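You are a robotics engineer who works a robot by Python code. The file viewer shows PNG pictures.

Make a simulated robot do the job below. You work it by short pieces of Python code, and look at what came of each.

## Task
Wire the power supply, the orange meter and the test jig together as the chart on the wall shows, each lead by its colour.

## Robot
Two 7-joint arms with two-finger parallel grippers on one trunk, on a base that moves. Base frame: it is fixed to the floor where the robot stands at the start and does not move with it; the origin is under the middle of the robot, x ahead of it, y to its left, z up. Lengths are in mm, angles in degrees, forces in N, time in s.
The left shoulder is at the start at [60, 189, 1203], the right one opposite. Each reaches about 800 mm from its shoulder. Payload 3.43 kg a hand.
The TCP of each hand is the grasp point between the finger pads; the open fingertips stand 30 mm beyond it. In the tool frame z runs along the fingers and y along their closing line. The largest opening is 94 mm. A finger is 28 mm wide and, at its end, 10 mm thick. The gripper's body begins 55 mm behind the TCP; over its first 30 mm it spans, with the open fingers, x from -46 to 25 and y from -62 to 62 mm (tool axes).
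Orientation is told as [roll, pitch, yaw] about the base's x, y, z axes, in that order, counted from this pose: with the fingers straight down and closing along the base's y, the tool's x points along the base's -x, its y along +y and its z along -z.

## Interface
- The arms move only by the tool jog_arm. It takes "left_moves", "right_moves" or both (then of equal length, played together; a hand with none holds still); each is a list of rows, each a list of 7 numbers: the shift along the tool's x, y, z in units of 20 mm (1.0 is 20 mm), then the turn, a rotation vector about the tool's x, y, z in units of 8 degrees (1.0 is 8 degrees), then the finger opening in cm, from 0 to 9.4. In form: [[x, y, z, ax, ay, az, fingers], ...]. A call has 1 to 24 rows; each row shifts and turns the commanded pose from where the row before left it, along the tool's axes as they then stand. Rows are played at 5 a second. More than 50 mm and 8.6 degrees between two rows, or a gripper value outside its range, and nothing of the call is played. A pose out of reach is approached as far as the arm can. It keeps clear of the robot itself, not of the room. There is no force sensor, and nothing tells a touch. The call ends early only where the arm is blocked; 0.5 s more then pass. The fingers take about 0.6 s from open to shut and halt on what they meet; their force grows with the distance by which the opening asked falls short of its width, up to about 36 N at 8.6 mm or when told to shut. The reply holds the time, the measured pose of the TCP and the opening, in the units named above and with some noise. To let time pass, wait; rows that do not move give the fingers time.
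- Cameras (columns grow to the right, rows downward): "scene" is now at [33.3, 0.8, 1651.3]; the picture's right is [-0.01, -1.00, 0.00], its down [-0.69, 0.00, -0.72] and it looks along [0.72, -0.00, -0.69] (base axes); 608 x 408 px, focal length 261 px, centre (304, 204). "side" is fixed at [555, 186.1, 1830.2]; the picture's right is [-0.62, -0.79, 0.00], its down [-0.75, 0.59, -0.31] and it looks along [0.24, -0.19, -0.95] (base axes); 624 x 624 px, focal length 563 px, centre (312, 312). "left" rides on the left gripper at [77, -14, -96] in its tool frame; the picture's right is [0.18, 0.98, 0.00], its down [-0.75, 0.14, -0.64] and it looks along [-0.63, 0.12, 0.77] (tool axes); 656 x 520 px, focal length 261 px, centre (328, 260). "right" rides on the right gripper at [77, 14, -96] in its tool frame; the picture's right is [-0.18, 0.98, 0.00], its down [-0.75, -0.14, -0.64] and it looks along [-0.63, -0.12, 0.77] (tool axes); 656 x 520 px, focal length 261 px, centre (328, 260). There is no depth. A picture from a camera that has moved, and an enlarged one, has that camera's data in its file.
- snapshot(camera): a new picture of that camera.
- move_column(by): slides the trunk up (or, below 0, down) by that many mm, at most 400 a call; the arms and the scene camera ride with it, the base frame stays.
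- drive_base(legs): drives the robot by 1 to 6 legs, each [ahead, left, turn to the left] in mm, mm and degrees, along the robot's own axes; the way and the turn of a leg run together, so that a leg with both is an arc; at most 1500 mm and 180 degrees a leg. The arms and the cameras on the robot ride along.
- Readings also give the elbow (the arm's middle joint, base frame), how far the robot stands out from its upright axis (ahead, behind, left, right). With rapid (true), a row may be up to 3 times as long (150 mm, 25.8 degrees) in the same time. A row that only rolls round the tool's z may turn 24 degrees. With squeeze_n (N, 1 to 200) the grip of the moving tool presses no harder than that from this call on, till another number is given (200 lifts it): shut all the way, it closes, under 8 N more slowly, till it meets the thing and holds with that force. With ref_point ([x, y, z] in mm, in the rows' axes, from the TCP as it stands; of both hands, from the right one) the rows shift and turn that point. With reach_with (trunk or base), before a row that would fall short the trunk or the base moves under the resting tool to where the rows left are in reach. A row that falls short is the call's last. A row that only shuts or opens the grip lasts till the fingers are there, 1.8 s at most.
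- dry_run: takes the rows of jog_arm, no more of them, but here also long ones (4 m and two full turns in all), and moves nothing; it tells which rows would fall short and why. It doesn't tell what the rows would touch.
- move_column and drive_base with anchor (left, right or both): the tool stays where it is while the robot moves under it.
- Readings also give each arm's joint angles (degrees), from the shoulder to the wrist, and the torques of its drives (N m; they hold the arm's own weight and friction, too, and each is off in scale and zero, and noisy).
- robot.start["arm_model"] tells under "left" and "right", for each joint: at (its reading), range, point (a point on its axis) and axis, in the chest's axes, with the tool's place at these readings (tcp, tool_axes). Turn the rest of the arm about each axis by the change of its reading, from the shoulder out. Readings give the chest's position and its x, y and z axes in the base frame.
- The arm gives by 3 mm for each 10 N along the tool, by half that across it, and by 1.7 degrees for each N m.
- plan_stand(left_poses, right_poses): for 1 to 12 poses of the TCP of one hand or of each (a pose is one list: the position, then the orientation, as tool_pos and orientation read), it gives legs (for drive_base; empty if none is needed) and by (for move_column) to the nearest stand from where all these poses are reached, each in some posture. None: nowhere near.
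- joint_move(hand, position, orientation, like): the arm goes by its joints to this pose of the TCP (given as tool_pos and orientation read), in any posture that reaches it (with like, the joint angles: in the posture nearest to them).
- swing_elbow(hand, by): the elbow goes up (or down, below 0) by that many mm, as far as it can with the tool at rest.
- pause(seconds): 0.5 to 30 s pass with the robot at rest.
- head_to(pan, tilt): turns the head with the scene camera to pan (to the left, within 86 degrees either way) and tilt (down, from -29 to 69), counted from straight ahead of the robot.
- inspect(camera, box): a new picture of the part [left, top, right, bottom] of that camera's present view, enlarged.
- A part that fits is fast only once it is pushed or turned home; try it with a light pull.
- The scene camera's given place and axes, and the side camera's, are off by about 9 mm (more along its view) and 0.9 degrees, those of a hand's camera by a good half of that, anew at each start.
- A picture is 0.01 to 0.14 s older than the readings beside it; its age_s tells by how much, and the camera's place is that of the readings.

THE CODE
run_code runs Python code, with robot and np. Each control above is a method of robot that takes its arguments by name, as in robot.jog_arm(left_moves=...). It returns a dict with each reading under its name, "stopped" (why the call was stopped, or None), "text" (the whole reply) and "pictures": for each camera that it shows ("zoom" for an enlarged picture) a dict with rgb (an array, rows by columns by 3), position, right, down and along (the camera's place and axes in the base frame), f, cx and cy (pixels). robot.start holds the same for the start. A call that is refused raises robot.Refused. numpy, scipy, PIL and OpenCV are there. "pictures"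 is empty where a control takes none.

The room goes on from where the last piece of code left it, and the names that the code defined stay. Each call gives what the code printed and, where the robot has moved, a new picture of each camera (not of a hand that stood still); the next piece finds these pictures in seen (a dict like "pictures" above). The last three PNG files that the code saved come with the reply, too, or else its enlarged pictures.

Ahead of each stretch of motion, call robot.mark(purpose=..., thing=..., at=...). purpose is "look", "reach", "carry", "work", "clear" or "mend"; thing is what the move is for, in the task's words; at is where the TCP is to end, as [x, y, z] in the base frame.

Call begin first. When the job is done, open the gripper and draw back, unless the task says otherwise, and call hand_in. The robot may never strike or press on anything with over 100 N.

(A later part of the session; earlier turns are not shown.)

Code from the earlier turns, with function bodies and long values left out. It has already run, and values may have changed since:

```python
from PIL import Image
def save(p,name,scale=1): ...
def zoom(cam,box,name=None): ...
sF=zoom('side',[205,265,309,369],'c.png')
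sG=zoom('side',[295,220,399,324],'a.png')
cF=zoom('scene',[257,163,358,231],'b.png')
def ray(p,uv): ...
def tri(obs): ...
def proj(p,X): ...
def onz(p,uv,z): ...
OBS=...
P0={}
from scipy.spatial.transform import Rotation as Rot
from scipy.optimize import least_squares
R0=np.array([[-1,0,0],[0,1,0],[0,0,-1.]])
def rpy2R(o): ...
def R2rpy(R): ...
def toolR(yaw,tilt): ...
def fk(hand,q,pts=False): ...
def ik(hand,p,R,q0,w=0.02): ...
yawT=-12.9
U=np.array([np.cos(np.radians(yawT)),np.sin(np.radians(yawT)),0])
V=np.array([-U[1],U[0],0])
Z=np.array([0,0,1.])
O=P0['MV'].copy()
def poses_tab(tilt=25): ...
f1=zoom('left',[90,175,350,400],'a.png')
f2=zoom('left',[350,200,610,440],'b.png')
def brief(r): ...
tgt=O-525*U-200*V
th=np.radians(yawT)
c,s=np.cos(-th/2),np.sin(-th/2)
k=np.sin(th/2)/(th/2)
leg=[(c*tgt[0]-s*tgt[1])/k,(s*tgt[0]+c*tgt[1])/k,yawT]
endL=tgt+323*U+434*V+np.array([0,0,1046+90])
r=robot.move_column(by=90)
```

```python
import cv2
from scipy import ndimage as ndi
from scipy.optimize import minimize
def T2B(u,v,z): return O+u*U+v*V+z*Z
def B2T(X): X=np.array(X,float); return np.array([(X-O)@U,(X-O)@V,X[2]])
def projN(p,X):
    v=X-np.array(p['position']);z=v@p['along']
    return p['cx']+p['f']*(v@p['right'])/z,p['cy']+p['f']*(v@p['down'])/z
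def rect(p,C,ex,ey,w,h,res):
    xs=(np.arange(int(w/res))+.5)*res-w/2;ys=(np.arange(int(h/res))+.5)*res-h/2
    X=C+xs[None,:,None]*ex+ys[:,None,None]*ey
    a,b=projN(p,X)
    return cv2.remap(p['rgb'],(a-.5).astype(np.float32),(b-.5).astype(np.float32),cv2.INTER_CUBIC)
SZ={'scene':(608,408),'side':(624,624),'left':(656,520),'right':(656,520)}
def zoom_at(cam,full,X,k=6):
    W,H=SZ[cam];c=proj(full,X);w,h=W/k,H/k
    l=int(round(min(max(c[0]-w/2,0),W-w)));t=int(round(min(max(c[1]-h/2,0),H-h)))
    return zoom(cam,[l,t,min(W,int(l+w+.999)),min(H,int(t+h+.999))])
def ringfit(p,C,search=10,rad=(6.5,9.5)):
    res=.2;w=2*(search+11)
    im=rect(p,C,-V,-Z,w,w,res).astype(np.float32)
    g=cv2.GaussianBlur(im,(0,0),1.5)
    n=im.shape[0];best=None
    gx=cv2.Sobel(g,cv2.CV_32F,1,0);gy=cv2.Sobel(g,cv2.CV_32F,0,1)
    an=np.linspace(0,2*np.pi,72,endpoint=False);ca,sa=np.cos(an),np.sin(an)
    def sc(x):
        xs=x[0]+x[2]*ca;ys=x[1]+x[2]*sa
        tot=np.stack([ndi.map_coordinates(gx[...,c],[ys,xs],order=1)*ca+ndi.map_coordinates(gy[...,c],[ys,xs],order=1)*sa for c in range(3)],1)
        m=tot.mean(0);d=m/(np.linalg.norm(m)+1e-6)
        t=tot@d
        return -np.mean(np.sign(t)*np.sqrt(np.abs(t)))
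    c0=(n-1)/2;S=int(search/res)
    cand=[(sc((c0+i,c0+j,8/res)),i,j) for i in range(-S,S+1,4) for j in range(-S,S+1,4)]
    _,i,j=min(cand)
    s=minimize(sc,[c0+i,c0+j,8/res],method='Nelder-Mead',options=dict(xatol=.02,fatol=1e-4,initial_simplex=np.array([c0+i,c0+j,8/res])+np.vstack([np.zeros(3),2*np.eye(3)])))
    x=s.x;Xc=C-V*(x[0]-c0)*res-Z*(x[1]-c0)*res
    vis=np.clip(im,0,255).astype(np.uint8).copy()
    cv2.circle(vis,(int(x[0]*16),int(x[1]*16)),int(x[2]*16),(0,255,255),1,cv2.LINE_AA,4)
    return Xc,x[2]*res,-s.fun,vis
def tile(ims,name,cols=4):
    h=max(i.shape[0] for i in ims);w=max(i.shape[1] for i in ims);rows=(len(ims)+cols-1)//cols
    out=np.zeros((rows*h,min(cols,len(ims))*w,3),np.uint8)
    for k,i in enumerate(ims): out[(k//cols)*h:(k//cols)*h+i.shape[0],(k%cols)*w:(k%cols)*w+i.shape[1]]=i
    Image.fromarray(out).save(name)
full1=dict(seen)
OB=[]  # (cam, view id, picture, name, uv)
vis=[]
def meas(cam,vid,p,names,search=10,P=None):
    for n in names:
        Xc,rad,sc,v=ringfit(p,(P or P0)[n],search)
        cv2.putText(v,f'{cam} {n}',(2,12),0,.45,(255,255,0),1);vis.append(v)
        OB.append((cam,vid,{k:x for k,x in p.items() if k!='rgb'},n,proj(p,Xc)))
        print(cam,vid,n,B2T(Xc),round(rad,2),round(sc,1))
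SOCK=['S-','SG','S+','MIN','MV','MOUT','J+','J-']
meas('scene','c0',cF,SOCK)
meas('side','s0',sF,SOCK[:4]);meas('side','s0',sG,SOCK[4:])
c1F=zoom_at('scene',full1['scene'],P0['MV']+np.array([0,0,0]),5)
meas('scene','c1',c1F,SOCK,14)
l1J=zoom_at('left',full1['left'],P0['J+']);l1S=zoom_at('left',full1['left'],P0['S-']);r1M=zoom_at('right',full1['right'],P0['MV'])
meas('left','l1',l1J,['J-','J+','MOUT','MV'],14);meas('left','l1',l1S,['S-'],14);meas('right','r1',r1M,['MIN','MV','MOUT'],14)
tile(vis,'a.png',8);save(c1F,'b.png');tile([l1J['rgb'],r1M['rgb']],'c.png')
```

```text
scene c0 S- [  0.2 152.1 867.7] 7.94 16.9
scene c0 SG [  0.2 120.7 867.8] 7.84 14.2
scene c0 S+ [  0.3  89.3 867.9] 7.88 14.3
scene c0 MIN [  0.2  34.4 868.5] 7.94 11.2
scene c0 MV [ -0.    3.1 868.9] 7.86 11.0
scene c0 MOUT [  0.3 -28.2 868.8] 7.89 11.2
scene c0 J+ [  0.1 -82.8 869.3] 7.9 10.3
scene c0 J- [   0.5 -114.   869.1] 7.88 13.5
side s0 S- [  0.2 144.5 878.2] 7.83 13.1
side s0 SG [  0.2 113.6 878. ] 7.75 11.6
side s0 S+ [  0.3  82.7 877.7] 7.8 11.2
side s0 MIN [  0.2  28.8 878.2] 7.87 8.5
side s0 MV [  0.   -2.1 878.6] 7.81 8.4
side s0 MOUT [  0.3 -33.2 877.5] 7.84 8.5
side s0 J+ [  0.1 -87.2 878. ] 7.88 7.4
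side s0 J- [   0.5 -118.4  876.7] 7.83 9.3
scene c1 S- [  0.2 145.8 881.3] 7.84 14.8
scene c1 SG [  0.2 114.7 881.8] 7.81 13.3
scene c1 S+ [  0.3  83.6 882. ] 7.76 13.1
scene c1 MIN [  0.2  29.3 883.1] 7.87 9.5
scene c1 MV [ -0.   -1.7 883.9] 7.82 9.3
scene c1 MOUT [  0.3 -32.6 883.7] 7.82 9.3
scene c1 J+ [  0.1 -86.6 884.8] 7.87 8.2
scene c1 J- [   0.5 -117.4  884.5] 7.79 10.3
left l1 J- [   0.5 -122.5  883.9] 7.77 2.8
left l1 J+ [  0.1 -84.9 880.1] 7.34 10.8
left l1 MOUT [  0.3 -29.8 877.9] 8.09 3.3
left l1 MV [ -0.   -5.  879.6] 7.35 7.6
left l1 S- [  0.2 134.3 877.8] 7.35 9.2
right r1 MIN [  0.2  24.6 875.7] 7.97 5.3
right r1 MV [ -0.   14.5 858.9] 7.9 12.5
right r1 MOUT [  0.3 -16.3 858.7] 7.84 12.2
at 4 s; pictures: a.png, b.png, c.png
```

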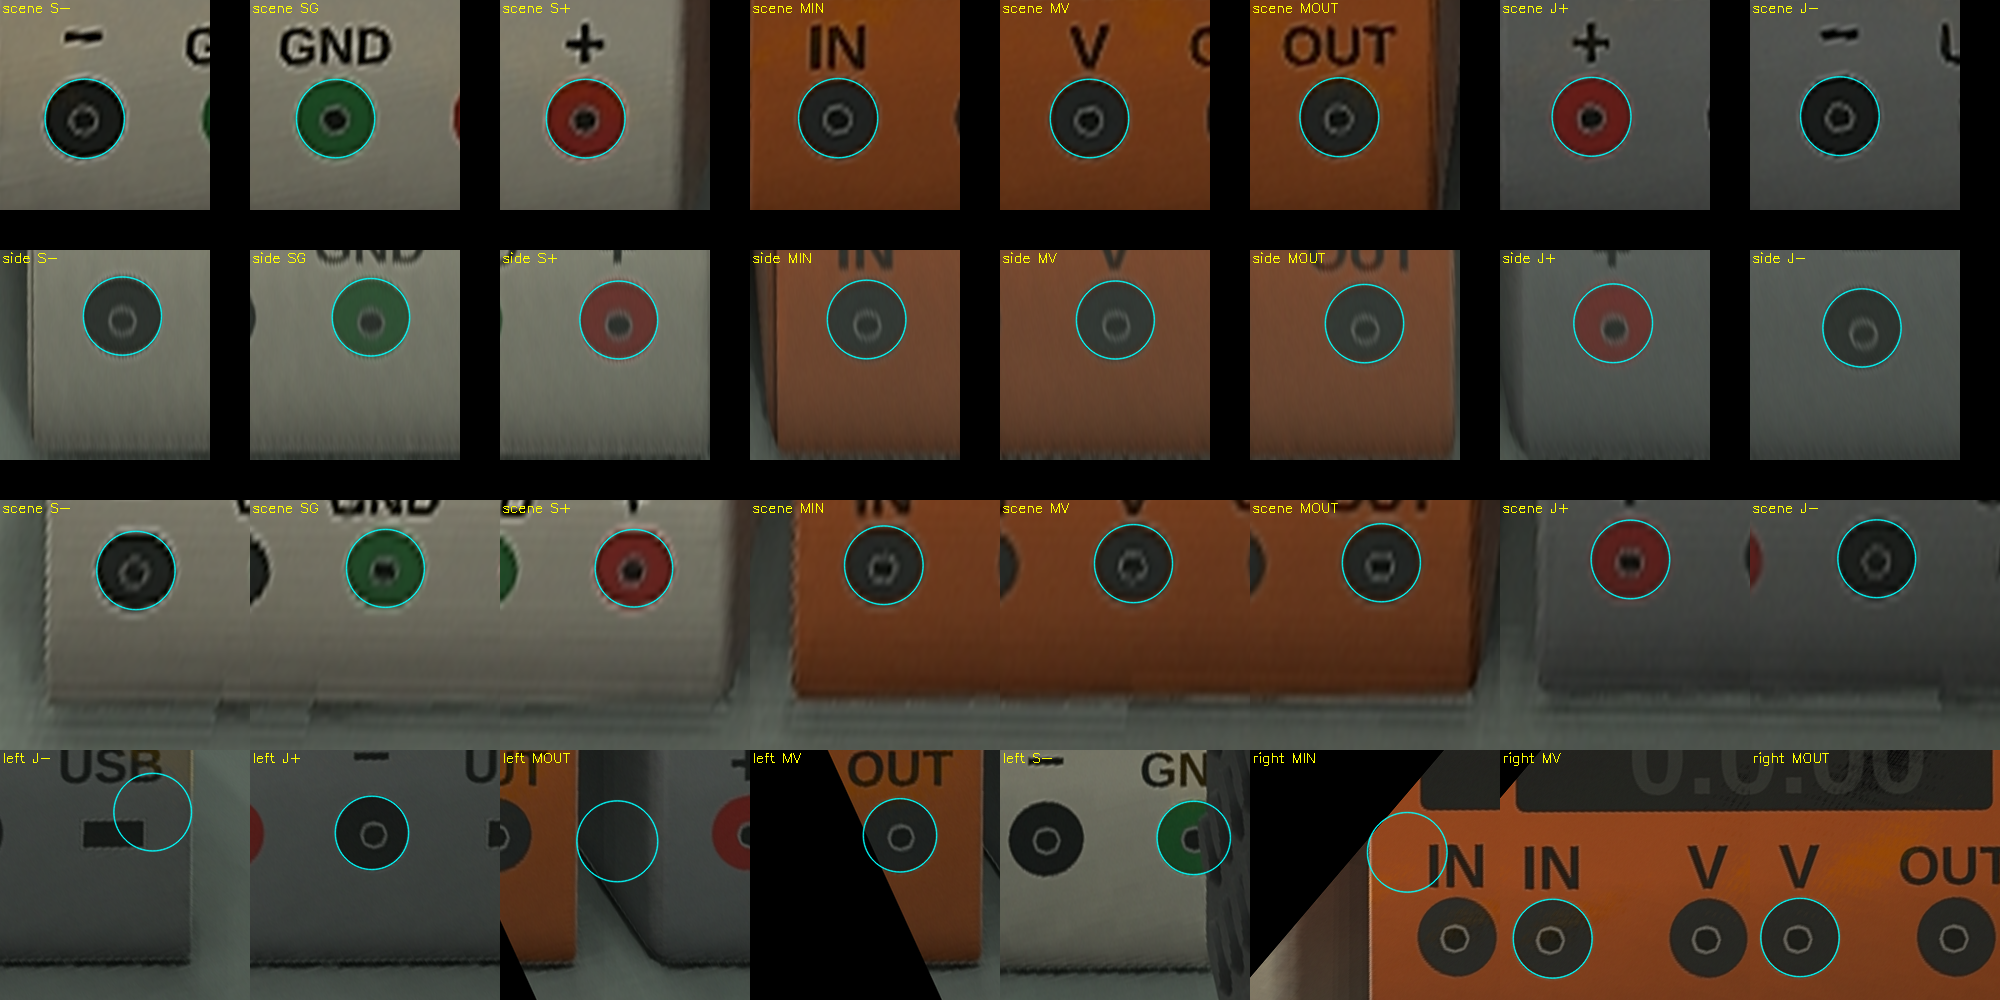

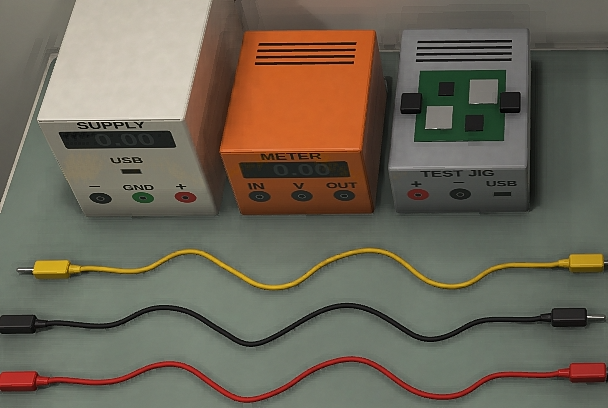

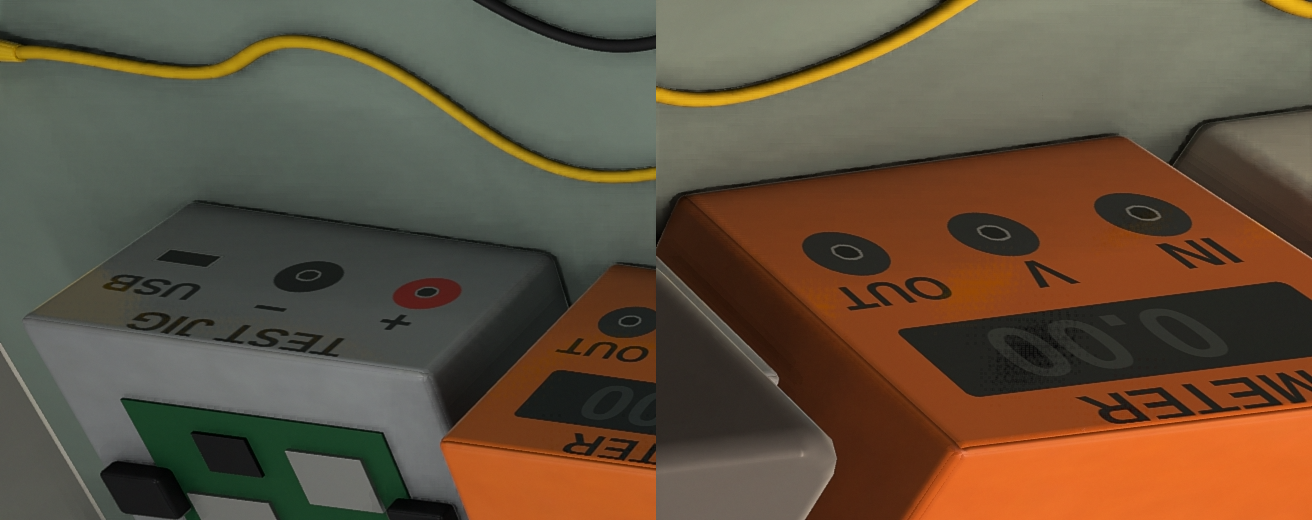

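```python
OB=[o for o in OB if o[0] in('scene','side')]
def onu(p,uv,u=0):
    o,d=ray(p,uv);return o+d*((O+u*U-o)@U)/(d@U)
def nopix(p): return {k:x for k,x in p.items() if k!='rgb'}
def measpx(cam,vid,p,d,u=0):
    for n,uv in d.items():
        Xc,rad,sc,v=ringfit(p,onu(p,uv,u),3)
        cv2.putText(v,f'{cam} {n}',(2,12),0,.45,(255,255,0),1);vis.append(v)
        OB.append((cam,vid,nopix(p),n,proj(p,Xc)));print(cam,vid,n,B2T(Xc),round(rad,2),round(sc,1))
def add(cam,vid,p,d):
    for n,uv in d.items(): OB.append((cam,vid,nopix(p),n,np.array(uv,float)))
vis=[]
measpx('left','l1',l1J,{'J-':(308,276),'J+':(427,292),'MOUT':(630,321)})
measpx('left','l1',l1S,{'S-':proj(l1S,T2B(0,164,877)),'SG':proj(l1S,T2B(0,134.3,877.8))})
measpx('right','r1',r1M,{'MOUT':(846-656,253),'MV':(993-656,233),'MIN':(1143-656,213)})
l1a=zoom('left',[225,150,335,237],'a.png');l1b=zoom('left',[0,112,110,199],'b.png');l1c=zoom('left',[250,70,360,157],'c.png')
```

```text
left l1 J- [  0.  -84.7 880.3] 7.33 10.8
left l1 J+ [  0.  -55.8 880. ] 7.39 9.4
left l1 MOUT [  0.   -5.  879.5] 7.35 7.6
left l1 S- [  0.  163.8 877.9] 7.43 15.7
left l1 SG [  0.  134.3 878.1] 7.35 9.2
right r1 MOUT [ -0.  -47.9 859.2] 7.86 12.1
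right r1 MV [ -0.  -16.7 859. ] 7.85 12.2
right r1 MIN [ -0.   14.4 858.9] 7.89 12.5
at 4 s; pictures: a.png, b.png, c.png
```

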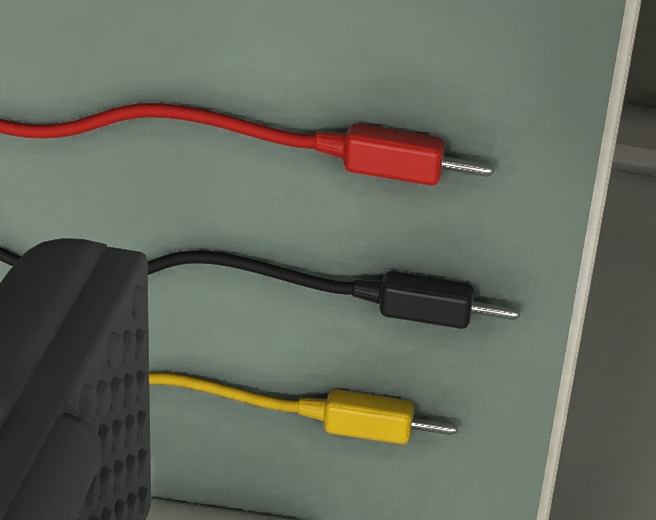

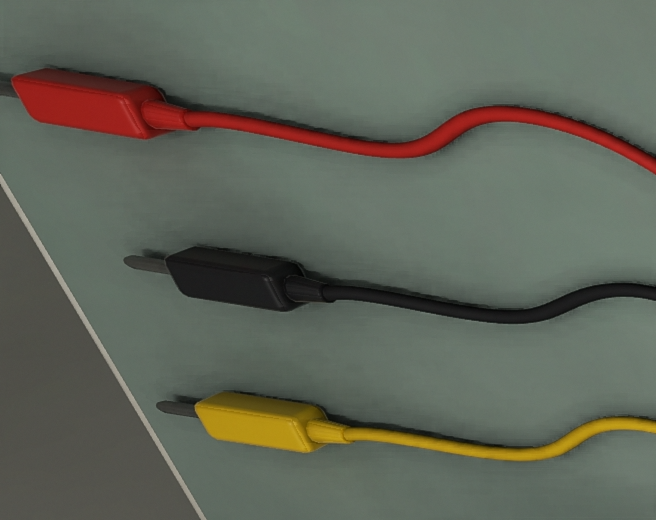

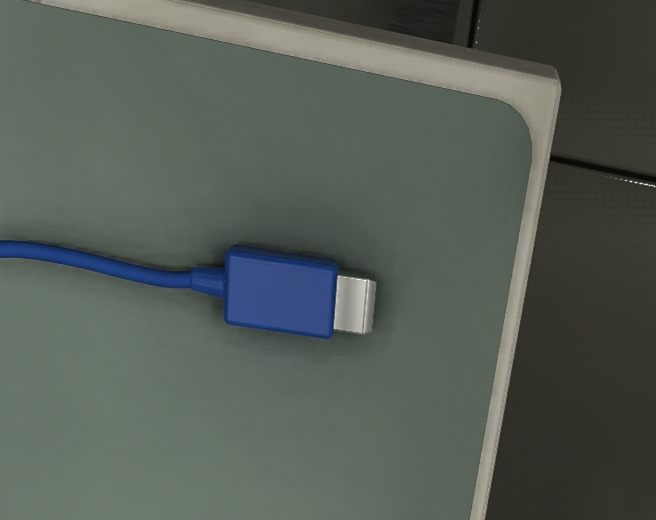

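```python
r1b=zoom('right',[400,60,510,147],'a.png');c1a=zoom('scene',[158,285,259,353],'b.png');c1b=zoom('scene',[235,285,336,353],'c.png')
```

```text
at 4 s; pictures: a.png, b.png, c.png
```

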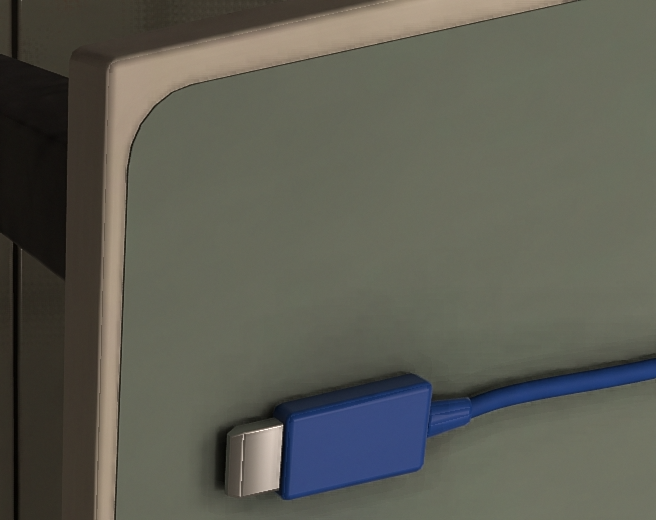

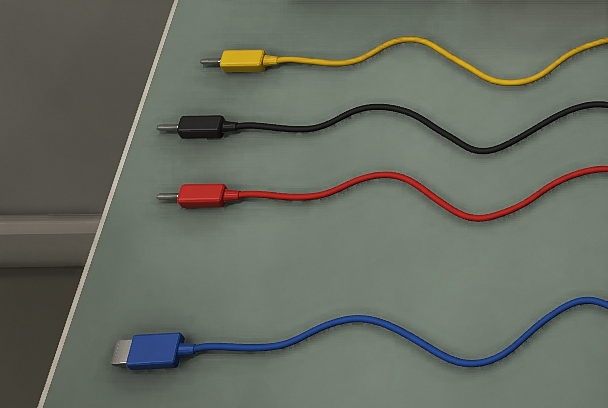

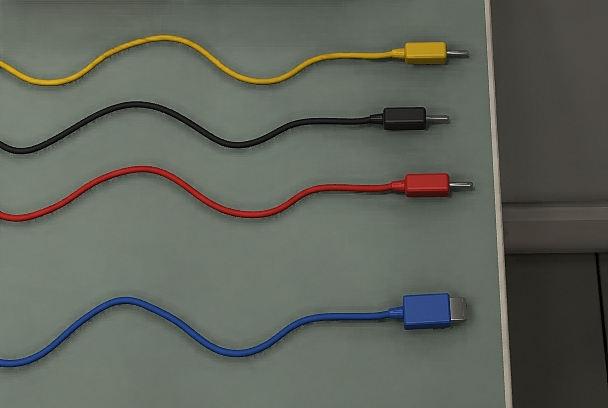

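```python
add('left','l1',l1a,{'rL_tip':(493,171),'kL_tip':(520,314.5),'yL_tip':(457.5,429.5),'rL_rel':(316,142),'kL_rel':(355,289),'yL_rel':(300,406)})
add('left','l1',l1b,{'kR_tip':(124,261),'yR_tip':(157,407),'rR_rel':(190,119.5),'kR_rel':(328,292.5),'yR_rel':(346,434.5)})
add('left','l1',l1c,{'bL_rel':(192,279)})
add('right','r1',r1b,{'bR_rel':(470,408)})
add('scene','c1',c1a,{'yL_tip':(201,62),'kL_tip':(157,128),'rL_tip':(157,197),'yL_rel':(279,60.5),'kL_rel':(238,126),'rL_rel':(240,194.5),'bL_rel':(195,349)})
add('scene','c1',c1b,{'yR_tip':(469,54),'kR_tip':(450,119),'rR_tip':(473,185.5),'yR_rel':(392,54.5),'kR_rel':(370,120),'rR_rel':(391,187),'bR_rel':(389,314)})
for k,o in OBS.items():
    if k.endswith('_tip') or k.endswith('_rel') or k in('SU','JU'):
        add('scene','c0',o[0][0],{k:o[0][1]});add('side','s0',o[1][0],{k:o[1][1]})
add('scene','c1',c1F,{'SU':(131,171.5),'JU':(502.5,194)})
add('left','l1',l1J,{'JU':(188.5,258.5)})
CAMS=['scene','side','left','right']
def corr(p,c,dv=None):
    M=np.array([p['right'],p['down'],p['along']],float).T
    u_,s_,vt=np.linalg.svd(M);M=u_@vt
    c=np.array(c)+(0 if dv is None else dv)
    q=dict(p);q['position']=np.array(p['position'])+M@c[:3]
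    M2=M@Rot.from_rotvec(np.radians(c[3:6])).as_matrix()
    q['right'],q['down'],q['along']=M2.T
    return q
P=dict(P0);CAL={c:np.zeros(6) for c in CAMS};DV={}
def bundle(verbose=True):
    global CAL,DV,COV
    names=sorted({o[3] for o in OB});views=sorted({o[1] for o in OB if o[0]!='side'})
    ni={n:i for i,n in enumerate(names)};vi={v:i for i,v in enumerate(views)}
    x0=np.r_[np.concatenate([CAL[c] for c in CAMS]),np.concatenate([DV.get(v,np.zeros(6)) for v in views]),np.concatenate([P[n] for n in names])]
    nv=24+6*len(views)
    Ms=np.array([np.array([o[2]['right'],o[2]['down'],o[2]['along']],float).T for o in OB]);u_,s_,vt=np.linalg.svd(Ms);Ms=u_@vt
    ps=np.array([o[2]['position'] for o in OB],float);fs=np.array([o[2]['f'] for o in OB]);cs=np.array([(o[2]['cx'],o[2]['cy']) for o in OB]);uv=np.array([o[4] for o in OB])
    ci=np.array([CAMS.index(o[0]) for o in OB]);vv=np.array([vi.get(o[1],-1) for o in OB]);pi=np.array([ni[o[3]] for o in OB])
    sg=np.array([(0.5 if o[3] in SOCK else 1.2) for o in OB])
    def res(x,raw=False):
        C=x[:24].reshape(4,6);D=np.vstack([x[24:nv].reshape(-1,6),np.zeros(6)]);X=x[nv:].reshape(-1,3)
        c=C[ci]+D[vv]
        pos=ps+np.einsum('nij,nj->ni',Ms,c[:,:3]);M2=Ms@Rot.from_rotvec(np.radians(c[:,3:])).as_matrix()
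        w=np.einsum('nji,nj->ni',M2,X[pi]-pos)
        e=cs+fs[:,None]*w[:,:2]/w[:,2:]-uv
        if raw: return e,e*w[:,2:]/fs[:,None]
        sig=np.sqrt(sg**2+(0.08*fs/w[:,2])**2)
        out=[(e/sig[:,None]).ravel()]
        for i,cn in enumerate(CAMS):
            s=np.array([5,5,8,.55,.55,.55]) if i<2 else np.array([3,3,4,.35,.35,.35])
            out.append(C[i]/s)
        out.append((D[:-1]/np.array([.4,.4,.4,.08,.08,.08])).ravel())
        zs=np.array([X[ni[n],2] for n in SOCK+['JU']]);out.append((zs-zs.mean())/.1)
        zs=np.array([X[ni[n],2] for n in names if n[0] in'ykr' and n[2:] in('_tip','_rel')]);out.append((zs-zs.mean())/.3)
        return np.concatenate(out)
    s=least_squares(res,x0,loss='soft_l1',x_scale='jac');x=s.x
    COV=np.linalg.inv(s.jac.T@s.jac);sd=np.sqrt(np.diag(COV))
    CAL={c:x[6*i:6*i+6] for i,c in enumerate(CAMS)};DV={v:x[24+6*i:30+6*i] for v,i in vi.items()}
    for n,i in ni.items(): P[n]=x[nv+3*i:nv+3*i+3]
    if verbose:
        for i,c in enumerate(CAMS): print(c,np.round(CAL[c],2).tolist(),'sd',np.round(sd[6*i:6*i+6],2).tolist())
        for v in views: print(v,np.round(DV[v],2).tolist())
        e,emm=res(x,True);print('rms px',np.sqrt((e**2).mean()))
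        for o,a,b in zip(OB,e,emm):
            if np.abs(a).max()>2.5: print('  big',o[1],o[3],a,b)
        for n,i in ni.items(): print(n,B2T(P[n]),sd[nv+3*i:nv+3*i+3])
bundle()
```

```text
scene [-1.47, 2.33, -3.64, -0.02, 0.49, 0.16] sd [3.65, 4.06, 4.98, 0.19, 0.23, 0.19]
side [-3.32, -0.96, -4.95, 0.17, -0.22, -0.11] sd [4.54, 4.35, 5.12, 0.28, 0.24, 0.23]
left [-3.27, -5.12, -4.9, 0.0, -0.51, 0.26] sd [3.89, 3.98, 5.29, 0.23, 0.23, 0.2]
right [5.67, 3.61, 9.57, -0.14, 0.52, -0.02] sd [3.79, 4.03, 5.64, 0.34, 0.29, 0.23]
c0 [-0.05, -0.02, -0.09, 0.01, -0.03, 0.04]
c1 [0.04, 0.04, 0.08, -0.01, 0.04, -0.03]
l1 [-0.04, -0.05, -0.03, 0.0, -0.02, 0.01]
r1 [0.05, 0.04, 0.04, -0.01, 0.02, -0.0]
rms px 0.474245887211586
  big c0 bL_rel [-3.3  0.2] [-2.2  0.1]
J+ [ 15.8 -89.1 850.6] [5.1 3.9 5.9]
J- [  15.8 -121.   850.6] [5.1 3.9 5.9]
JU [  15.6 -153.   850.6] [5.1 3.9 5.9]
MIN [ 15.5  30.8 850.6] [5.3 3.9 5.9]
MOUT [ 15.7 -33.3 850.6] [5.2 3.9 5.9]
MV [ 15.6  -1.2 850.6] [5.2 3.9 5.9]
S+ [ 15.4  86.7 850.6] [5.4 4.  5.9]
S- [ 15.3 150.6 850.6] [5.5 4.1 5.9]
SG [ 15.4 118.7 850.6] [5.4 4.  5.9]
SU [ 15.1 118.6 888.7] [5.3 4.  5.9]
bL_rel [-194.3  162.   825.7] [4.8 3.9 5.9]
bR_rel [-180.  -193.3  825.4] [4.6 3.6 6.1]
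kL_rel [-70.4 173.7 826. ] [5.2 4.1 5.9]
kL_tip [-70.8 221.2 826. ] [5.3 4.2 6. ]
kR_rel [ -70.2 -182.3  825.9] [4.8 3.8 5.9]
kR_tip [ -70.1 -230.   826.1] [4.8 3.8 5.9]
rL_rel [-111.6  160.6  826. ] [5.1 4.  5.9]
rL_tip [-111.8  208.3  826. ] [5.2 4.1 5.9]
rR_rel [-110.4 -195.1  826. ] [4.7 3.7 5.9]
rR_tip [-110.5 -242.5  826. ] [4.7 3.8 6. ]
yL_rel [-29.1 160.1 825.9] [5.4 4.1 6. ]
yL_tip [-29.2 207.6 825.9] [5.5 4.2 6. ]
yR_rel [ -28.5 -195.9  826.1] [5.  3.9 6. ]
yR_tip [ -28.3 -243.3  826. ] [4.9 4.  6. ]
at 4 s; pictures: none, as the robot has not moved
```

```python
O=P['MV'].copy();O[2]=0
last=r
def chest(r):
    return np.array(r['chest position']),np.array(r['chest axes']).T
def ikB(p,R,q0,r=None):
    c,A=chest(r or last);return ik('left',A.T@(p-c),A.T@R,np.array(q0,float))
def TR(yaw,tilt=25,lean=0):
    # yaw about the vertical from the table's u axis; lean about the plug's axis
    Rz=Rot.from_euler('z',yawT+yaw,degrees=True).as_matrix()
    return Rz@Rot.from_euler('x',lean,degrees=True).as_matrix()@toolR(0,tilt)
pA=T2B(-105,-25,945);RA=TR(0,25)
qA,e=ikB(pA,RA,[0,50,25,100,0,-22,0]);print(qA,e)
c,A=chest(last);q0=np.array(last['left_joint angles'])
for s in np.linspace(0,1,7):
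    T,RR=fk('left',q0+(qA-q0)*s);print(B2T(c+A@T),R2rpy(A@RR))
for nm,p,R in(('B',T2B(-55,-190,915),TR(-90)),('G',T2B(-46,-195,854),TR(-90)),('I',T2B(-28,-88,879),TR(0)),('GL',T2B(-50,163,854),TR(90)),('GB',T2B(-210,163,854),TR(90))):
    print(nm,*ikB(p,R,qA+np.array([0,0,0,0,70*np.sign(B2T(p)[1])*(nm!='I'),0,0])))
```

```text
[ -2.9  38.6  44.7  98.2   2.8 -26.5   0.1] 1.6941005702054608e-05
[-217.6  233.2 1137.3] [ -0.1   0.1 -12.9]
[-176.2  203.5 1099.6] [  2.2  -3.4 -13. ]
[-142.3  165.4 1063.6] [  3.7  -7.4 -13.2]
[-117.5  121.1 1029.7] [  4.2 -11.7 -13.3]
[-102.8   72.9  998.3] [  3.8 -16.2 -13.4]
[-98.7  23.4 970. ] [  2.5 -20.7 -13.3]
[-105.  -25.  945.] [  0.  -25.  -12.9]
B [ -12.3   70.1    8.9   81.5 -117.8  -27.8   44.4] 0.0006434320136556339
G [ -12.7   82.1    8.3   68.7 -119.8  -28.4   47.1] 0.000709810666301428
I [-12.   63.1  28.3  80.2  17.7 -16.9  -6. ] 3.138333228488172e-07
GL [ 11.4  81.4   8.5  70.6 118.3 -28.1 -43.9] 0.0006732835692062117
GB [ 17.8  62.8  34.3  92.5  55.3 -29.3  19. ] 1.2457894184431568e-05
at 4 s; pictures: none, as the robot has not moved
```

```python
fl=lambda a:[float(x) for x in a]
robot.mark(purpose='reach',thing='yellow lead, right plug',at=fl(T2B(-45,-195,854)))
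r=robot.joint_move(hand='left',position=fl(pA),orientation=fl(R2rpy(RA)),like=fl(qA));brief(r);last=r
print(B2T(r['left_tool_pos']))
cmd=[pA.copy(),RA.copy(),9.4]
```

```text
t 6.3 stop None | L [715.6, -13.4, 944.4] [-0.3, -24.9, -12.8] gap 94.1 q [-2.8, 37.3, 46.4, 97.4, 2.5, -26.0, 0.5] | chest [252.9, -87.0, 1292.4] [249.4, -88.3, -12.9]
[-105.4  -25.1  944.4]
at 6 s; pictures: scene, left, side
```

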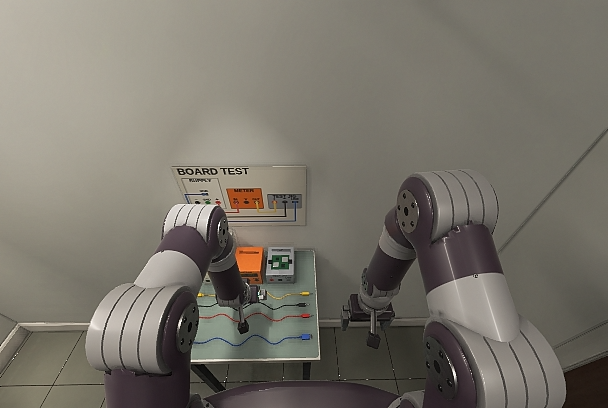

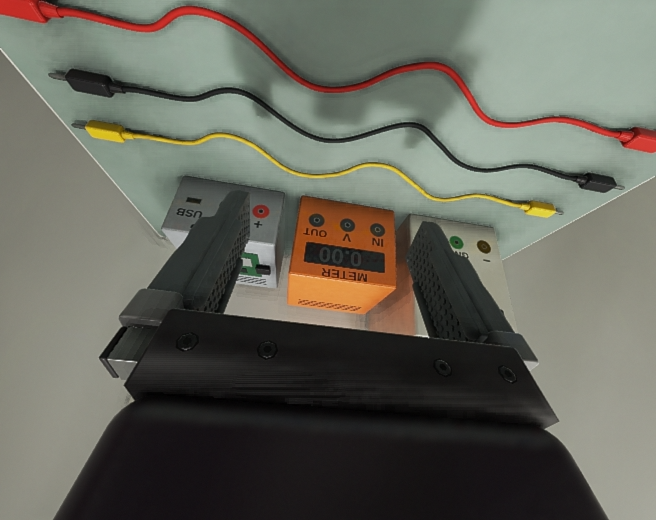

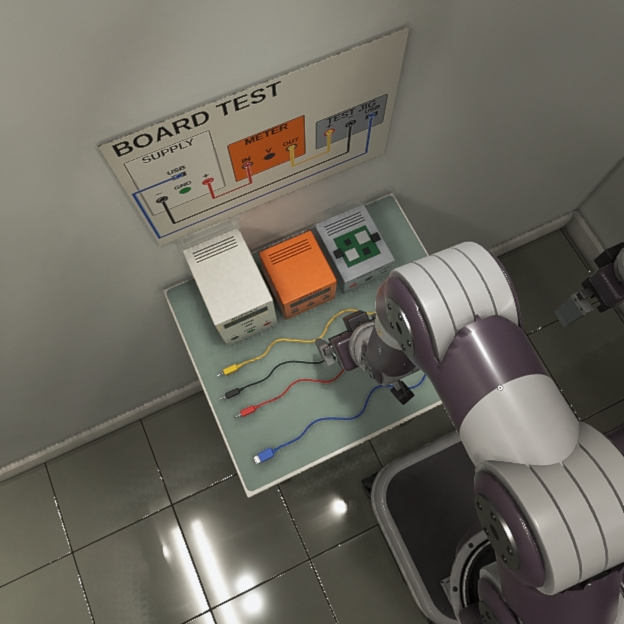

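```python
rs=[robot.snapshot(camera='left') for _ in range(6)]
print(rs[0].keys())
for x in rs: 
    p=x['pictures']['left'];print(p['position'],np.round(p['along'],4).tolist(),x.get('left_tool_pos'),x.get('left_orientation'))
full2=rs[-1]['pictures']['left']
vis=[]
def autos(cam,vid,full,names,k=5):
    for n in names:
        z=zoom_at(cam,corr(full,CAL[cam]),P[n],k);zc=corr(z,CAL[cam])
        Xc,rad,sc,v=ringfit(zc,P[n],6)
        cv2.putText(v,f'{cam} {n}',(2,12),0,.45,(255,255,0),1);vis.append(v)
        OB.append((cam,vid,nopix(z),n,proj(zc,Xc)));print(cam,vid,n,B2T(Xc),round(rad,2),round(sc,1))
autos('left','l2',full2,['S-','SG','MIN','MV','MOUT','J+'])
tile(vis,'a.png',6)
l2a=zoom('left',[40,55,170,158],'b.png');l2b=zoom('left',[505,140,635,243],'c.png')
```

```text
dict_keys(['stopped', 'text', 'taken', 'pictures'])
[605.8  -3.5 999.9] [0.8993, -0.0819, -0.4295] None None
[605.8  -3.5 999.9] [0.8993, -0.0819, -0.4295] None None
[605.8  -3.5 999.9] [0.8993, -0.0819, -0.4295] None None
[605.8  -3.5 999.9] [0.8993, -0.0819, -0.4295] None None
[605.8  -3.5 999.9] [0.8993, -0.0819, -0.4295] None None
[605.8  -3.5 999.9] [0.8993, -0.0819, -0.4295] None None
left l2 S- [ -0.3 151.2 850.3] 8.01 15.7
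left l2 SG [ -0.3 119.3 850.2] 7.96 14.8
left l2 MIN [ -0.1  31.7 850.2] 8.04 12.7
left l2 MV [ -0.   -0.1 850.1] 7.96 12.3
left l2 MOUT [  0.  -31.9 850. ] 7.97 11.7
left l2 J+ [  0.1 -87.3 850. ] 8.0 11.9
at 6 s; pictures: a.png, b.png, c.png
```

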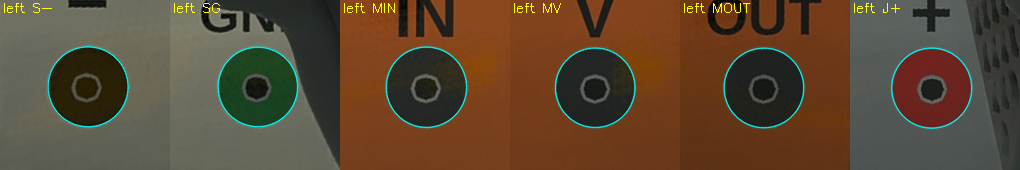

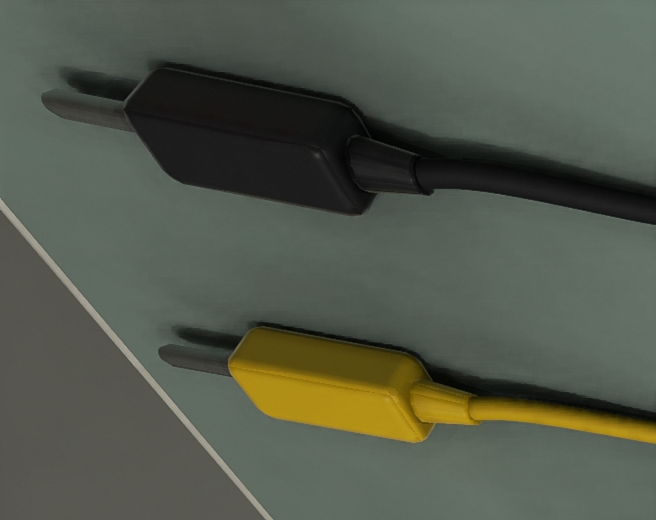

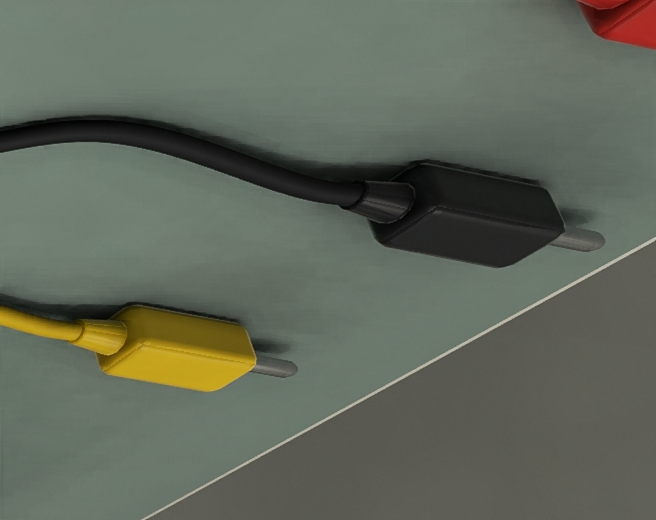

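```python
add('left','l2',l2a,{'kR_tip':(42,99),'yR_tip':(158.5,352),'kR_rel':(423,174),'yR_rel':(474,409.5)})
add('left','l2',l2b,{'kL_tip':(605,242),'yL_tip':(298,370),'kL_rel':(353,195),'yL_rel':(78,332)})
bundle()
def camtool(p,r):
    R=rpy2R(r['left_orientation']);t=np.array(r['left_tool_pos'])
    M=np.array([p['right'],p['down'],p['along']]).T
    return R.T@(p['position']-t),R.T@M
for p,rr in((robot.start['pictures']['left'],robot.start),(full2,last)):
    a,b=camtool(p,rr);print(np.round(a,2).tolist(),np.round(b.T,4).tolist())
from scipy.spatial.transform import Slerp
from scipy.interpolate import CubicSpline,PchipInterpolator
def rows_from(poses,start):
    p,R,_=start;rows=[]
    for pn,Rn,g in poses:
        rows.append(fl(R.T@(pn-p)/20)+fl(Rot.from_matrix(R.T@Rn).as_rotvec(degrees=True)/8)+[float(g)])
        p,R=pn,Rn
    return rows
def tabpose(c):
    # -> u,v,z,yaw,tilt,lean,grip
    p,R,g=c;M=Rot.from_euler('z',-yawT,degrees=True).as_matrix()@R@R0.T
    a=Rot.from_matrix(M).as_euler('ZXY',degrees=True)
    return np.r_[B2T(p),a[0],-a[2],a[1],g]
def mk(w): return [T2B(*w[:3]),TR(w[3],w[4],w[5]),w[6]]
def plan(wps,vmax=35,wmax=7.5,n=None,ease=True):
    W=np.array([tabpose(cmd)]+[list(w) for w in wps],float)
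    d=np.diff(W,axis=0);seg=np.maximum(np.maximum(np.linalg.norm(d[:,:3],axis=1)/vmax,np.linalg.norm(d[:,3:6],axis=1)/wmax),0.5)
    t=np.r_[0,np.cumsum(seg)];f=PchipInterpolator(t,W,axis=0)
    N=n or int(np.ceil(t[-1]))+(1 if ease else 0)
    while True:
        s=np.arange(1,N+1)/N
        if ease and N>2:
            a=min(.25,1.5/N);vv=1/(1-a)
            s=np.where(s<a,vv*s*s/(2*a),np.where(s>1-a,1-vv*(1-s)**2/(2*a),vv*(s-a/2)))
        poses=[mk(w) for w in f(s*t[-1])];rows=np.array(rows_from(poses,cmd))
        if np.linalg.norm(rows[:,:3],axis=1).max()*20<=48 and np.linalg.norm(rows[:,3:6],axis=1).max()*8<=8.5: break
        N+=1
    rows[:,6]=np.clip(rows[:,6],0,9.4)
    return poses,rows.tolist()
def run(poses,**kw):
    global cmd,last
    rows=rows_from(poses,cmd)
    for x in rows: x[6]=float(np.clip(x[6],0,9.4))
    r=robot.jog_arm(left_moves=rows,**kw);last=r;cmd=[poses[-1][0].copy(),poses[-1][1].copy(),poses[-1][2]]
    m=tabpose([np.array(r['left_tool_pos']),rpy2R(r['left_orientation']),r['left_finger_gap']])
    print('t',r['time'],'rows',len(rows),'stop',r['stopped'],'\n cmd',tabpose(cmd),'\n meas',m,'q',r['left_joint angles'],'tq',r['left_joint torques'],'chest z',r['chest position'][2])
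    return r
print(tabpose(cmd))
yr=B2T(P['yR_rel']);print(yr)
poses,rows=plan([(-75,-130,935,-50,25,0,4.5),(yr[0]-3,yr[1]+4,890,-90,25,0,2.8)])
print(len(rows));print(robot.dry_run(left_moves=rows)['text'])
```

```text
scene [-0.66, -0.39, -4.1, 0.01, 0.37, 0.04] sd [3.43, 3.33, 3.33, 0.17, 0.2, 0.15]
side [-3.77, -2.01, -7.68, 0.24, -0.38, -0.27] sd [4.29, 4.44, 2.77, 0.27, 0.22, 0.17]
left [-1.53, -2.74, -3.9, 0.01, -0.52, 0.08] sd [2.87, 2.64, 2.57, 0.2, 0.17, 0.12]
right [6.36, 6.09, 12.03, -0.21, 0.65, -0.1] sd [3.15, 3.84, 3.67, 0.38, 0.26, 0.21]
c0 [-0.01, 0.01, -0.13, -0.02, -0.0, 0.03]
c1 [0.01, -0.01, 0.12, 0.02, 0.01, -0.03]
l1 [-0.02, -0.07, 0.07, -0.0, 0.06, 0.02]
l2 [-0.0, 0.03, -0.1, 0.0, -0.11, -0.01]
r1 [0.05, 0.05, 0.04, -0.01, 0.02, -0.01]
rms px 0.532865532701819
  big c0 bL_rel [-3.4  0.3] [-2.2  0.2]
J+ [  4.4 -86.3 850.1] [2.5 3.  2.8]
J- [   4.5 -118.4  850.1] [2.5 3.  2.8]
JU [   4.3 -150.5  850.1] [2.6 3.  2.8]
MIN [  3.7  34.  850.1] [2.5 3.1 2.8]
MOUT [  4.1 -30.2 850.1] [2.5 3.  2.8]
MV [  3.9   1.9 850.1] [2.5 3.  2.8]
S+ [  3.4  90.1 850.1] [2.4 3.1 2.8]
S- [  3.1 154.3 850.1] [2.4 3.2 2.8]
SG [  3.3 122.2 850.1] [2.4 3.2 2.8]
SU [  2.9 122.2 888.5] [2.5 3.1 3.1]
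bL_rel [-207.3  165.1  825.1] [2.8 3.1 3. ]
bR_rel [-191.9 -191.5  824.9] [2.8 2.8 3.1]
kL_rel [-83.3 177.1 825.7] [2.6 3.2 2.9]
kL_tip [-84.1 225.  825.8] [2.6 3.3 2.9]
kR_rel [ -81.8 -179.8  825.7] [2.7 2.9 2.9]
kR_tip [ -81.5 -227.8  825.8] [2.7 2.9 2.9]
rL_rel [-124.5  163.9  825.7] [2.6 3.1 2.9]
rL_tip [-124.9  211.8  825.7] [2.6 3.2 2.9]
rR_rel [-122.  -192.9  825.7] [2.7 2.9 2.9]
rR_tip [-122.  -240.5  825.7] [2.7 2.9 2.9]
yL_rel [-41.8 163.8 825.8] [2.6 3.2 2.9]
yL_tip [-42.3 211.5 825.8] [2.6 3.3 2.9]
yR_rel [ -39.8 -193.2  825.8] [2.7 3.  2.9]
yR_tip [ -39.6 -241.1  825.7] [2.7 3.  2.9]
[77.07, -14.8, -97.97] [[0.1854, 0.9826, 0.0001], [-0.7525, 0.1421, -0.6432], [-0.632, 0.1191, 0.7658]]
[75.74, -15.18, -96.27] [[0.1869, 0.9823, -0.0042], [-0.7529, 0.1405, -0.643], [-0.6311, 0.1234, 0.7658]]
[-105.   -25.   945.    -0.    25.     0.     9.4]
[ -39.8 -193.2  825.8]
13
every row is in reach
at 6 s; pictures: scene, side
```

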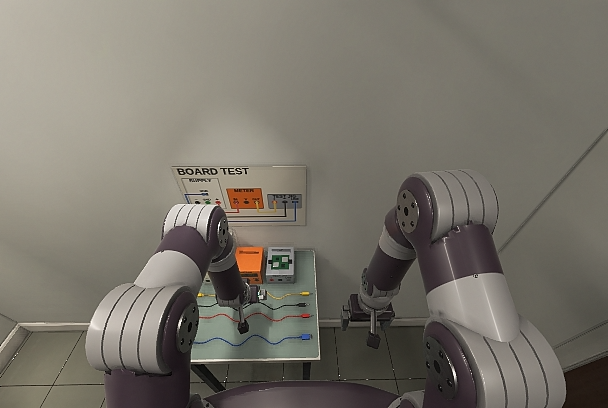

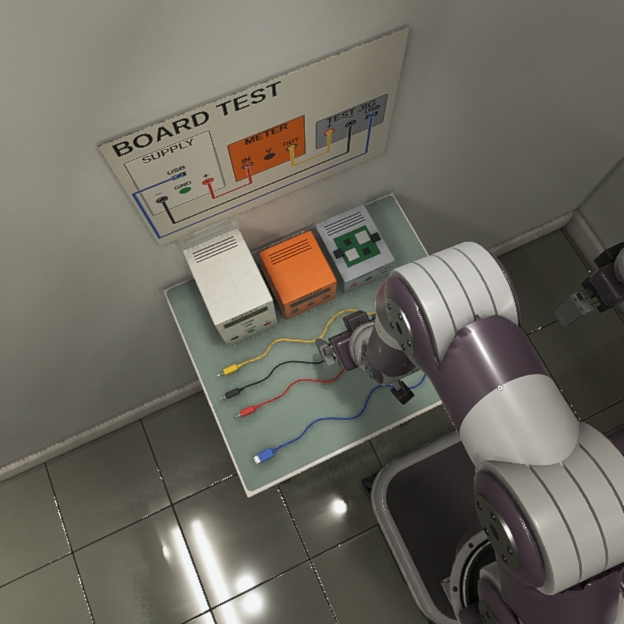

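```python
robot.mark(purpose='reach',thing='yellow lead, right plug',at=fl(T2B(-42,-193,854)))
r=run(poses)
a,b=camtool(r['pictures']['left'],r);print(np.round(a,2).tolist(),np.round(b.T,4).tolist())
full3=r['pictures']['left']
l3a=zoom('left',[270,130,400,233],'a.png');l3b=zoom('left',[335,120,555,294],'b.png')
```

```text
t 9.9 rows 13 stop None 
 cmd [ -42.8 -189.2  890.   -90.    25.     0.     2.8] 
 meas [ -42.2 -189.5  889.7  -89.9   25.    -0.1   28. ] q [-11.8, 78.6, 1.6, 79.2, -119.7, -28.4, 46.1] tq [-1.79, -16.59, -8.77, -2.38, 0.08, -0.51, 0.15] chest z 1292.4
Traceback (most recent call last):
  File "code19", line 3, in <module>
    a,b=camtool(r['pictures']['left'],r);print(np.round(a,2).tolist(),np.round(b.T,4).tolist())
                ~~~~~~~~~~~~~^^^^^^^^
KeyError: 'left'
at 10 s; pictures: scene, left, side
```

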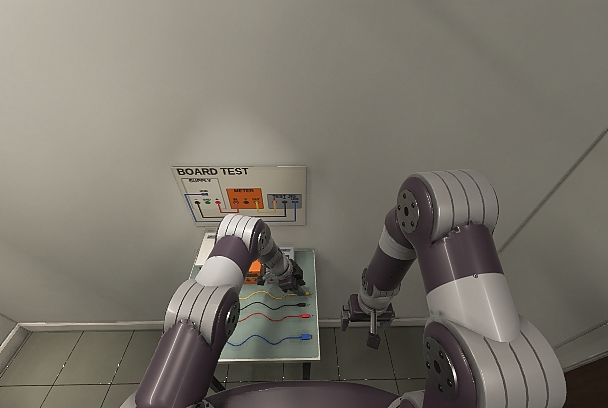

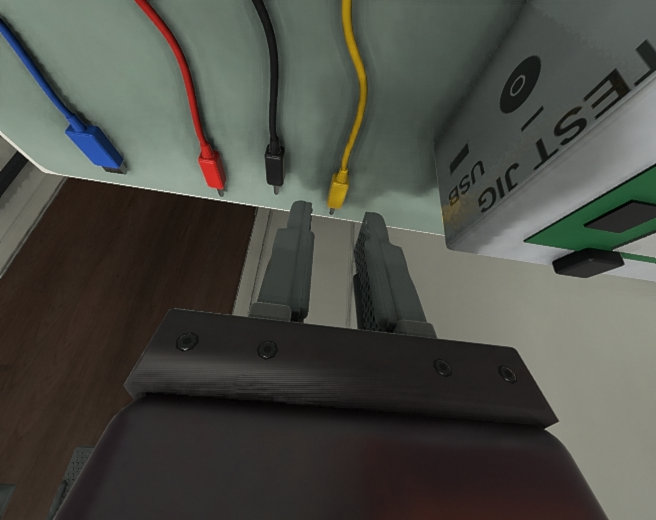

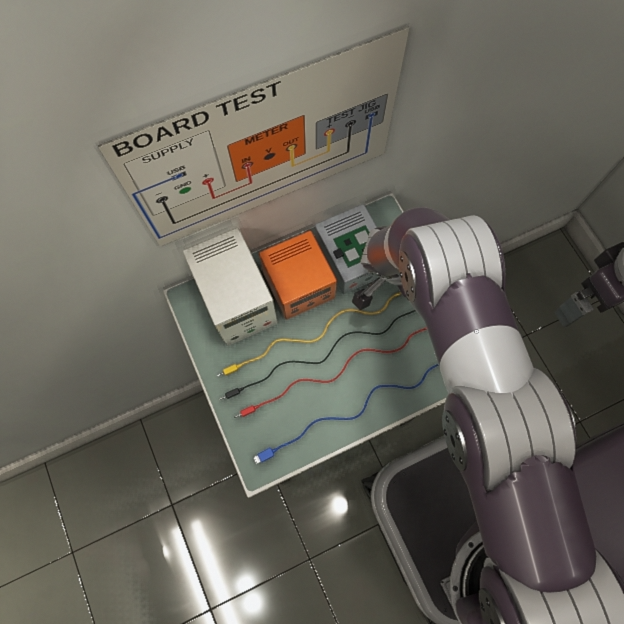

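```python
full3=seen['left']
a,b=camtool(full3,last);print(np.round(a,2).tolist(),np.round(b.T,4).tolist())
l3a=zoom('left',[255,130,395,241],'a.png');l3b=zoom('left',[50,90,240,240],'b.png')
vis=[];autos('left','l3',full3,['J-'],4)
l3c=zoom('left',[420,40,580,167],'c.png')
```

```text
[77.75, -15.04, -97.02] [[0.184, 0.983, -0.0009], [-0.7531, 0.1403, -0.6428], [-0.6317, 0.1191, 0.7661]]
left l3 J- [   4.5 -117.9  849.2] 8.14 12.2
at 10 s; pictures: a.png, b.png, c.png
```

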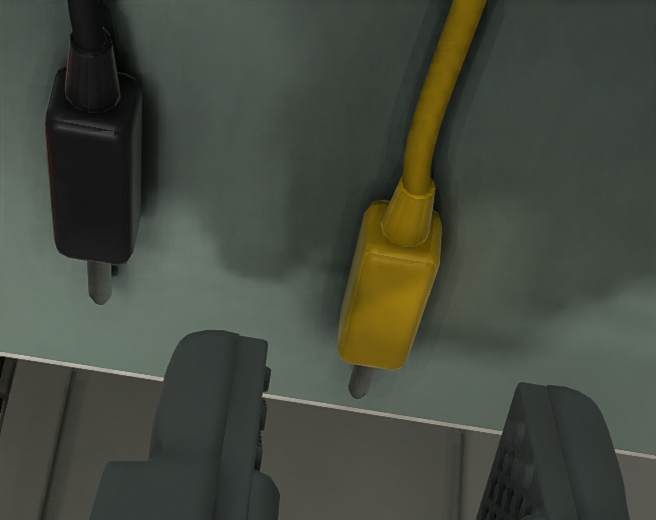

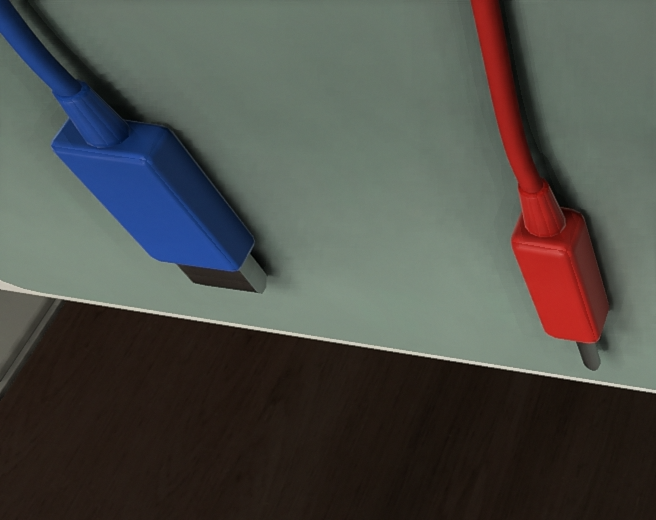

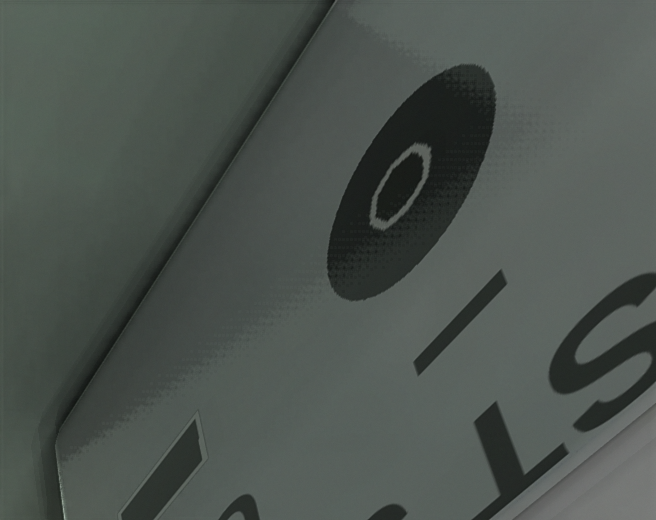

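```python
add('left','l3',l3a,{'yR_tip':(358.7,394),'kR_tip':(100,300),'yR_rel':(418.5,183),'kR_rel':(91,36)})
add('left','l3',l3b,{'rR_tip':(593,367),'rR_rel':(533,183),'bR_rel':(68,87)})
bundle()
CT=[camtool(p,rr) for p,rr in((robot.start['pictures']['left'],robot.start),(full2,None) ,(full3,last)) if rr is not None]
Mn=np.array([[0.1854,0.9826,0],[-0.7525,0.1420,-0.6431],[-0.6319,0.1192,0.7658]]).T
u_,s_,vt=np.linalg.svd(Mn);Mn=u_@vt
cn=np.array([77,-14.4,-96.4])
def toolcam(p):
    q=dict(p);q['position']=cn.copy();q['right'],q['down'],q['along']=Mn.T
    return corr(q,CAL['left'])
print('cam in tool',toolcam(l3a)['position'])
def ony(p,uv,y):
    o,d=ray(p,uv);return o+d*(y-o[1])/d[1]
def ontz(p,uv,z):
    o,d=ray(p,uv);return o+d*(z-o[2])/d[2]
for p,uv in((l3a,(266,340)),(l3a,(519,383)),(f1,(396,40)),(f2,(203,46)),(f2,(166,124)),(f1,(398,140))):
    print(ontz(toolcam(p),uv,30))
```

```text
scene [-1.67, -0.17, -4.07, 0.0, 0.39, 0.02] sd [3.14, 3.21, 1.86, 0.17, 0.18, 0.15]
side [-4.05, -0.93, -7.51, 0.28, -0.4, -0.28] sd [3.85, 4.07, 1.91, 0.23, 0.21, 0.17]
left [-0.9, -3.38, -3.35, -0.02, -0.49, 0.06] sd [0.72, 2.44, 1.0, 0.11, 0.16, 0.11]
right [7.09, 5.88, 12.08, -0.16, 0.58, -0.1] sd [1.37, 3.17, 3.02, 0.33, 0.24, 0.21]
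c0 [-0.02, 0.02, -0.13, -0.03, -0.0, 0.03]
c1 [0.01, -0.02, 0.12, 0.03, 0.01, -0.03]
l1 [0.0, -0.09, 0.06, -0.01, 0.06, 0.02]
l2 [-0.02, -0.09, -0.03, 0.01, -0.12, -0.01]
l3 [0.0, 0.14, -0.06, -0.01, 0.01, -0.01]
r1 [0.05, 0.05, 0.04, -0.01, 0.02, -0.01]
rms px 0.5459597273773198
  big c0 bL_rel [-3.3  0.3] [-2.2  0.2]
J+ [  4.7 -85.7 849.1] [0.6 0.8 2.7]
J- [   4.8 -117.8  849. ] [0.6 0.7 2.7]
JU [   4.7 -149.9  849.1] [0.7 0.8 2.7]
MIN [  4.   34.7 849.1] [0.7 0.9 2.7]
MOUT [  4.3 -29.6 849.1] [0.6 0.8 2.7]
MV [  4.2   2.6 849.1] [0.7 0.9 2.7]
S+ [  3.7  90.9 849.1] [0.8 1.  2.7]
S- [  3.4 155.1 849. ] [0.9 1.1 2.7]
SG [  3.5 123.  849. ] [0.8 1.  2.7]
SU [  3.1 123.  887.5] [1.1 1.1 3. ]
bL_rel [-207.3  165.8  824.1] [1.1 0.8 2.9]
bR_rel [-191.9 -190.7  823.9] [0.6 0.6 2.8]
kL_rel [-83.1 177.9 824.6] [1.  1.  2.8]
kL_tip [-83.9 225.8 824.7] [1.1 1.1 2.8]
kR_rel [ -81.5 -179.3  824.6] [0.6 0.6 2.8]
kR_tip [ -81.2 -227.3  824.7] [0.6 0.6 2.8]
rL_rel [-124.3  164.7  824.6] [1.  0.9 2.8]
rL_tip [-124.8  212.6  824.6] [1.1 1.  2.8]
rR_rel [-121.8 -192.3  824.6] [0.6 0.6 2.8]
rR_tip [-121.7 -240.2  824.7] [0.6 0.7 2.8]
yL_rel [-41.6 164.6 824.7] [0.9 1.1 2.8]
yL_tip [-42.1 212.4 824.7] [1.1 1.2 2.8]
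yR_rel [ -39.4 -192.6  824.6] [0.7 0.7 2.8]
yR_tip [ -39.  -240.8  824.5] [0.7 0.7 2.8]
cam in tool [ 81.5 -16.2 -96.8]
[ 14.5 -13.6  30. ]
[14.4 16.4 30. ]
[ 14.4 -46.4  30. ]
[14.3 49.3 30. ]
[-12.3  49.4  30. ]
[-13.4 -46.2  30. ]
at 10 s; pictures: none, as the robot has not moved
```

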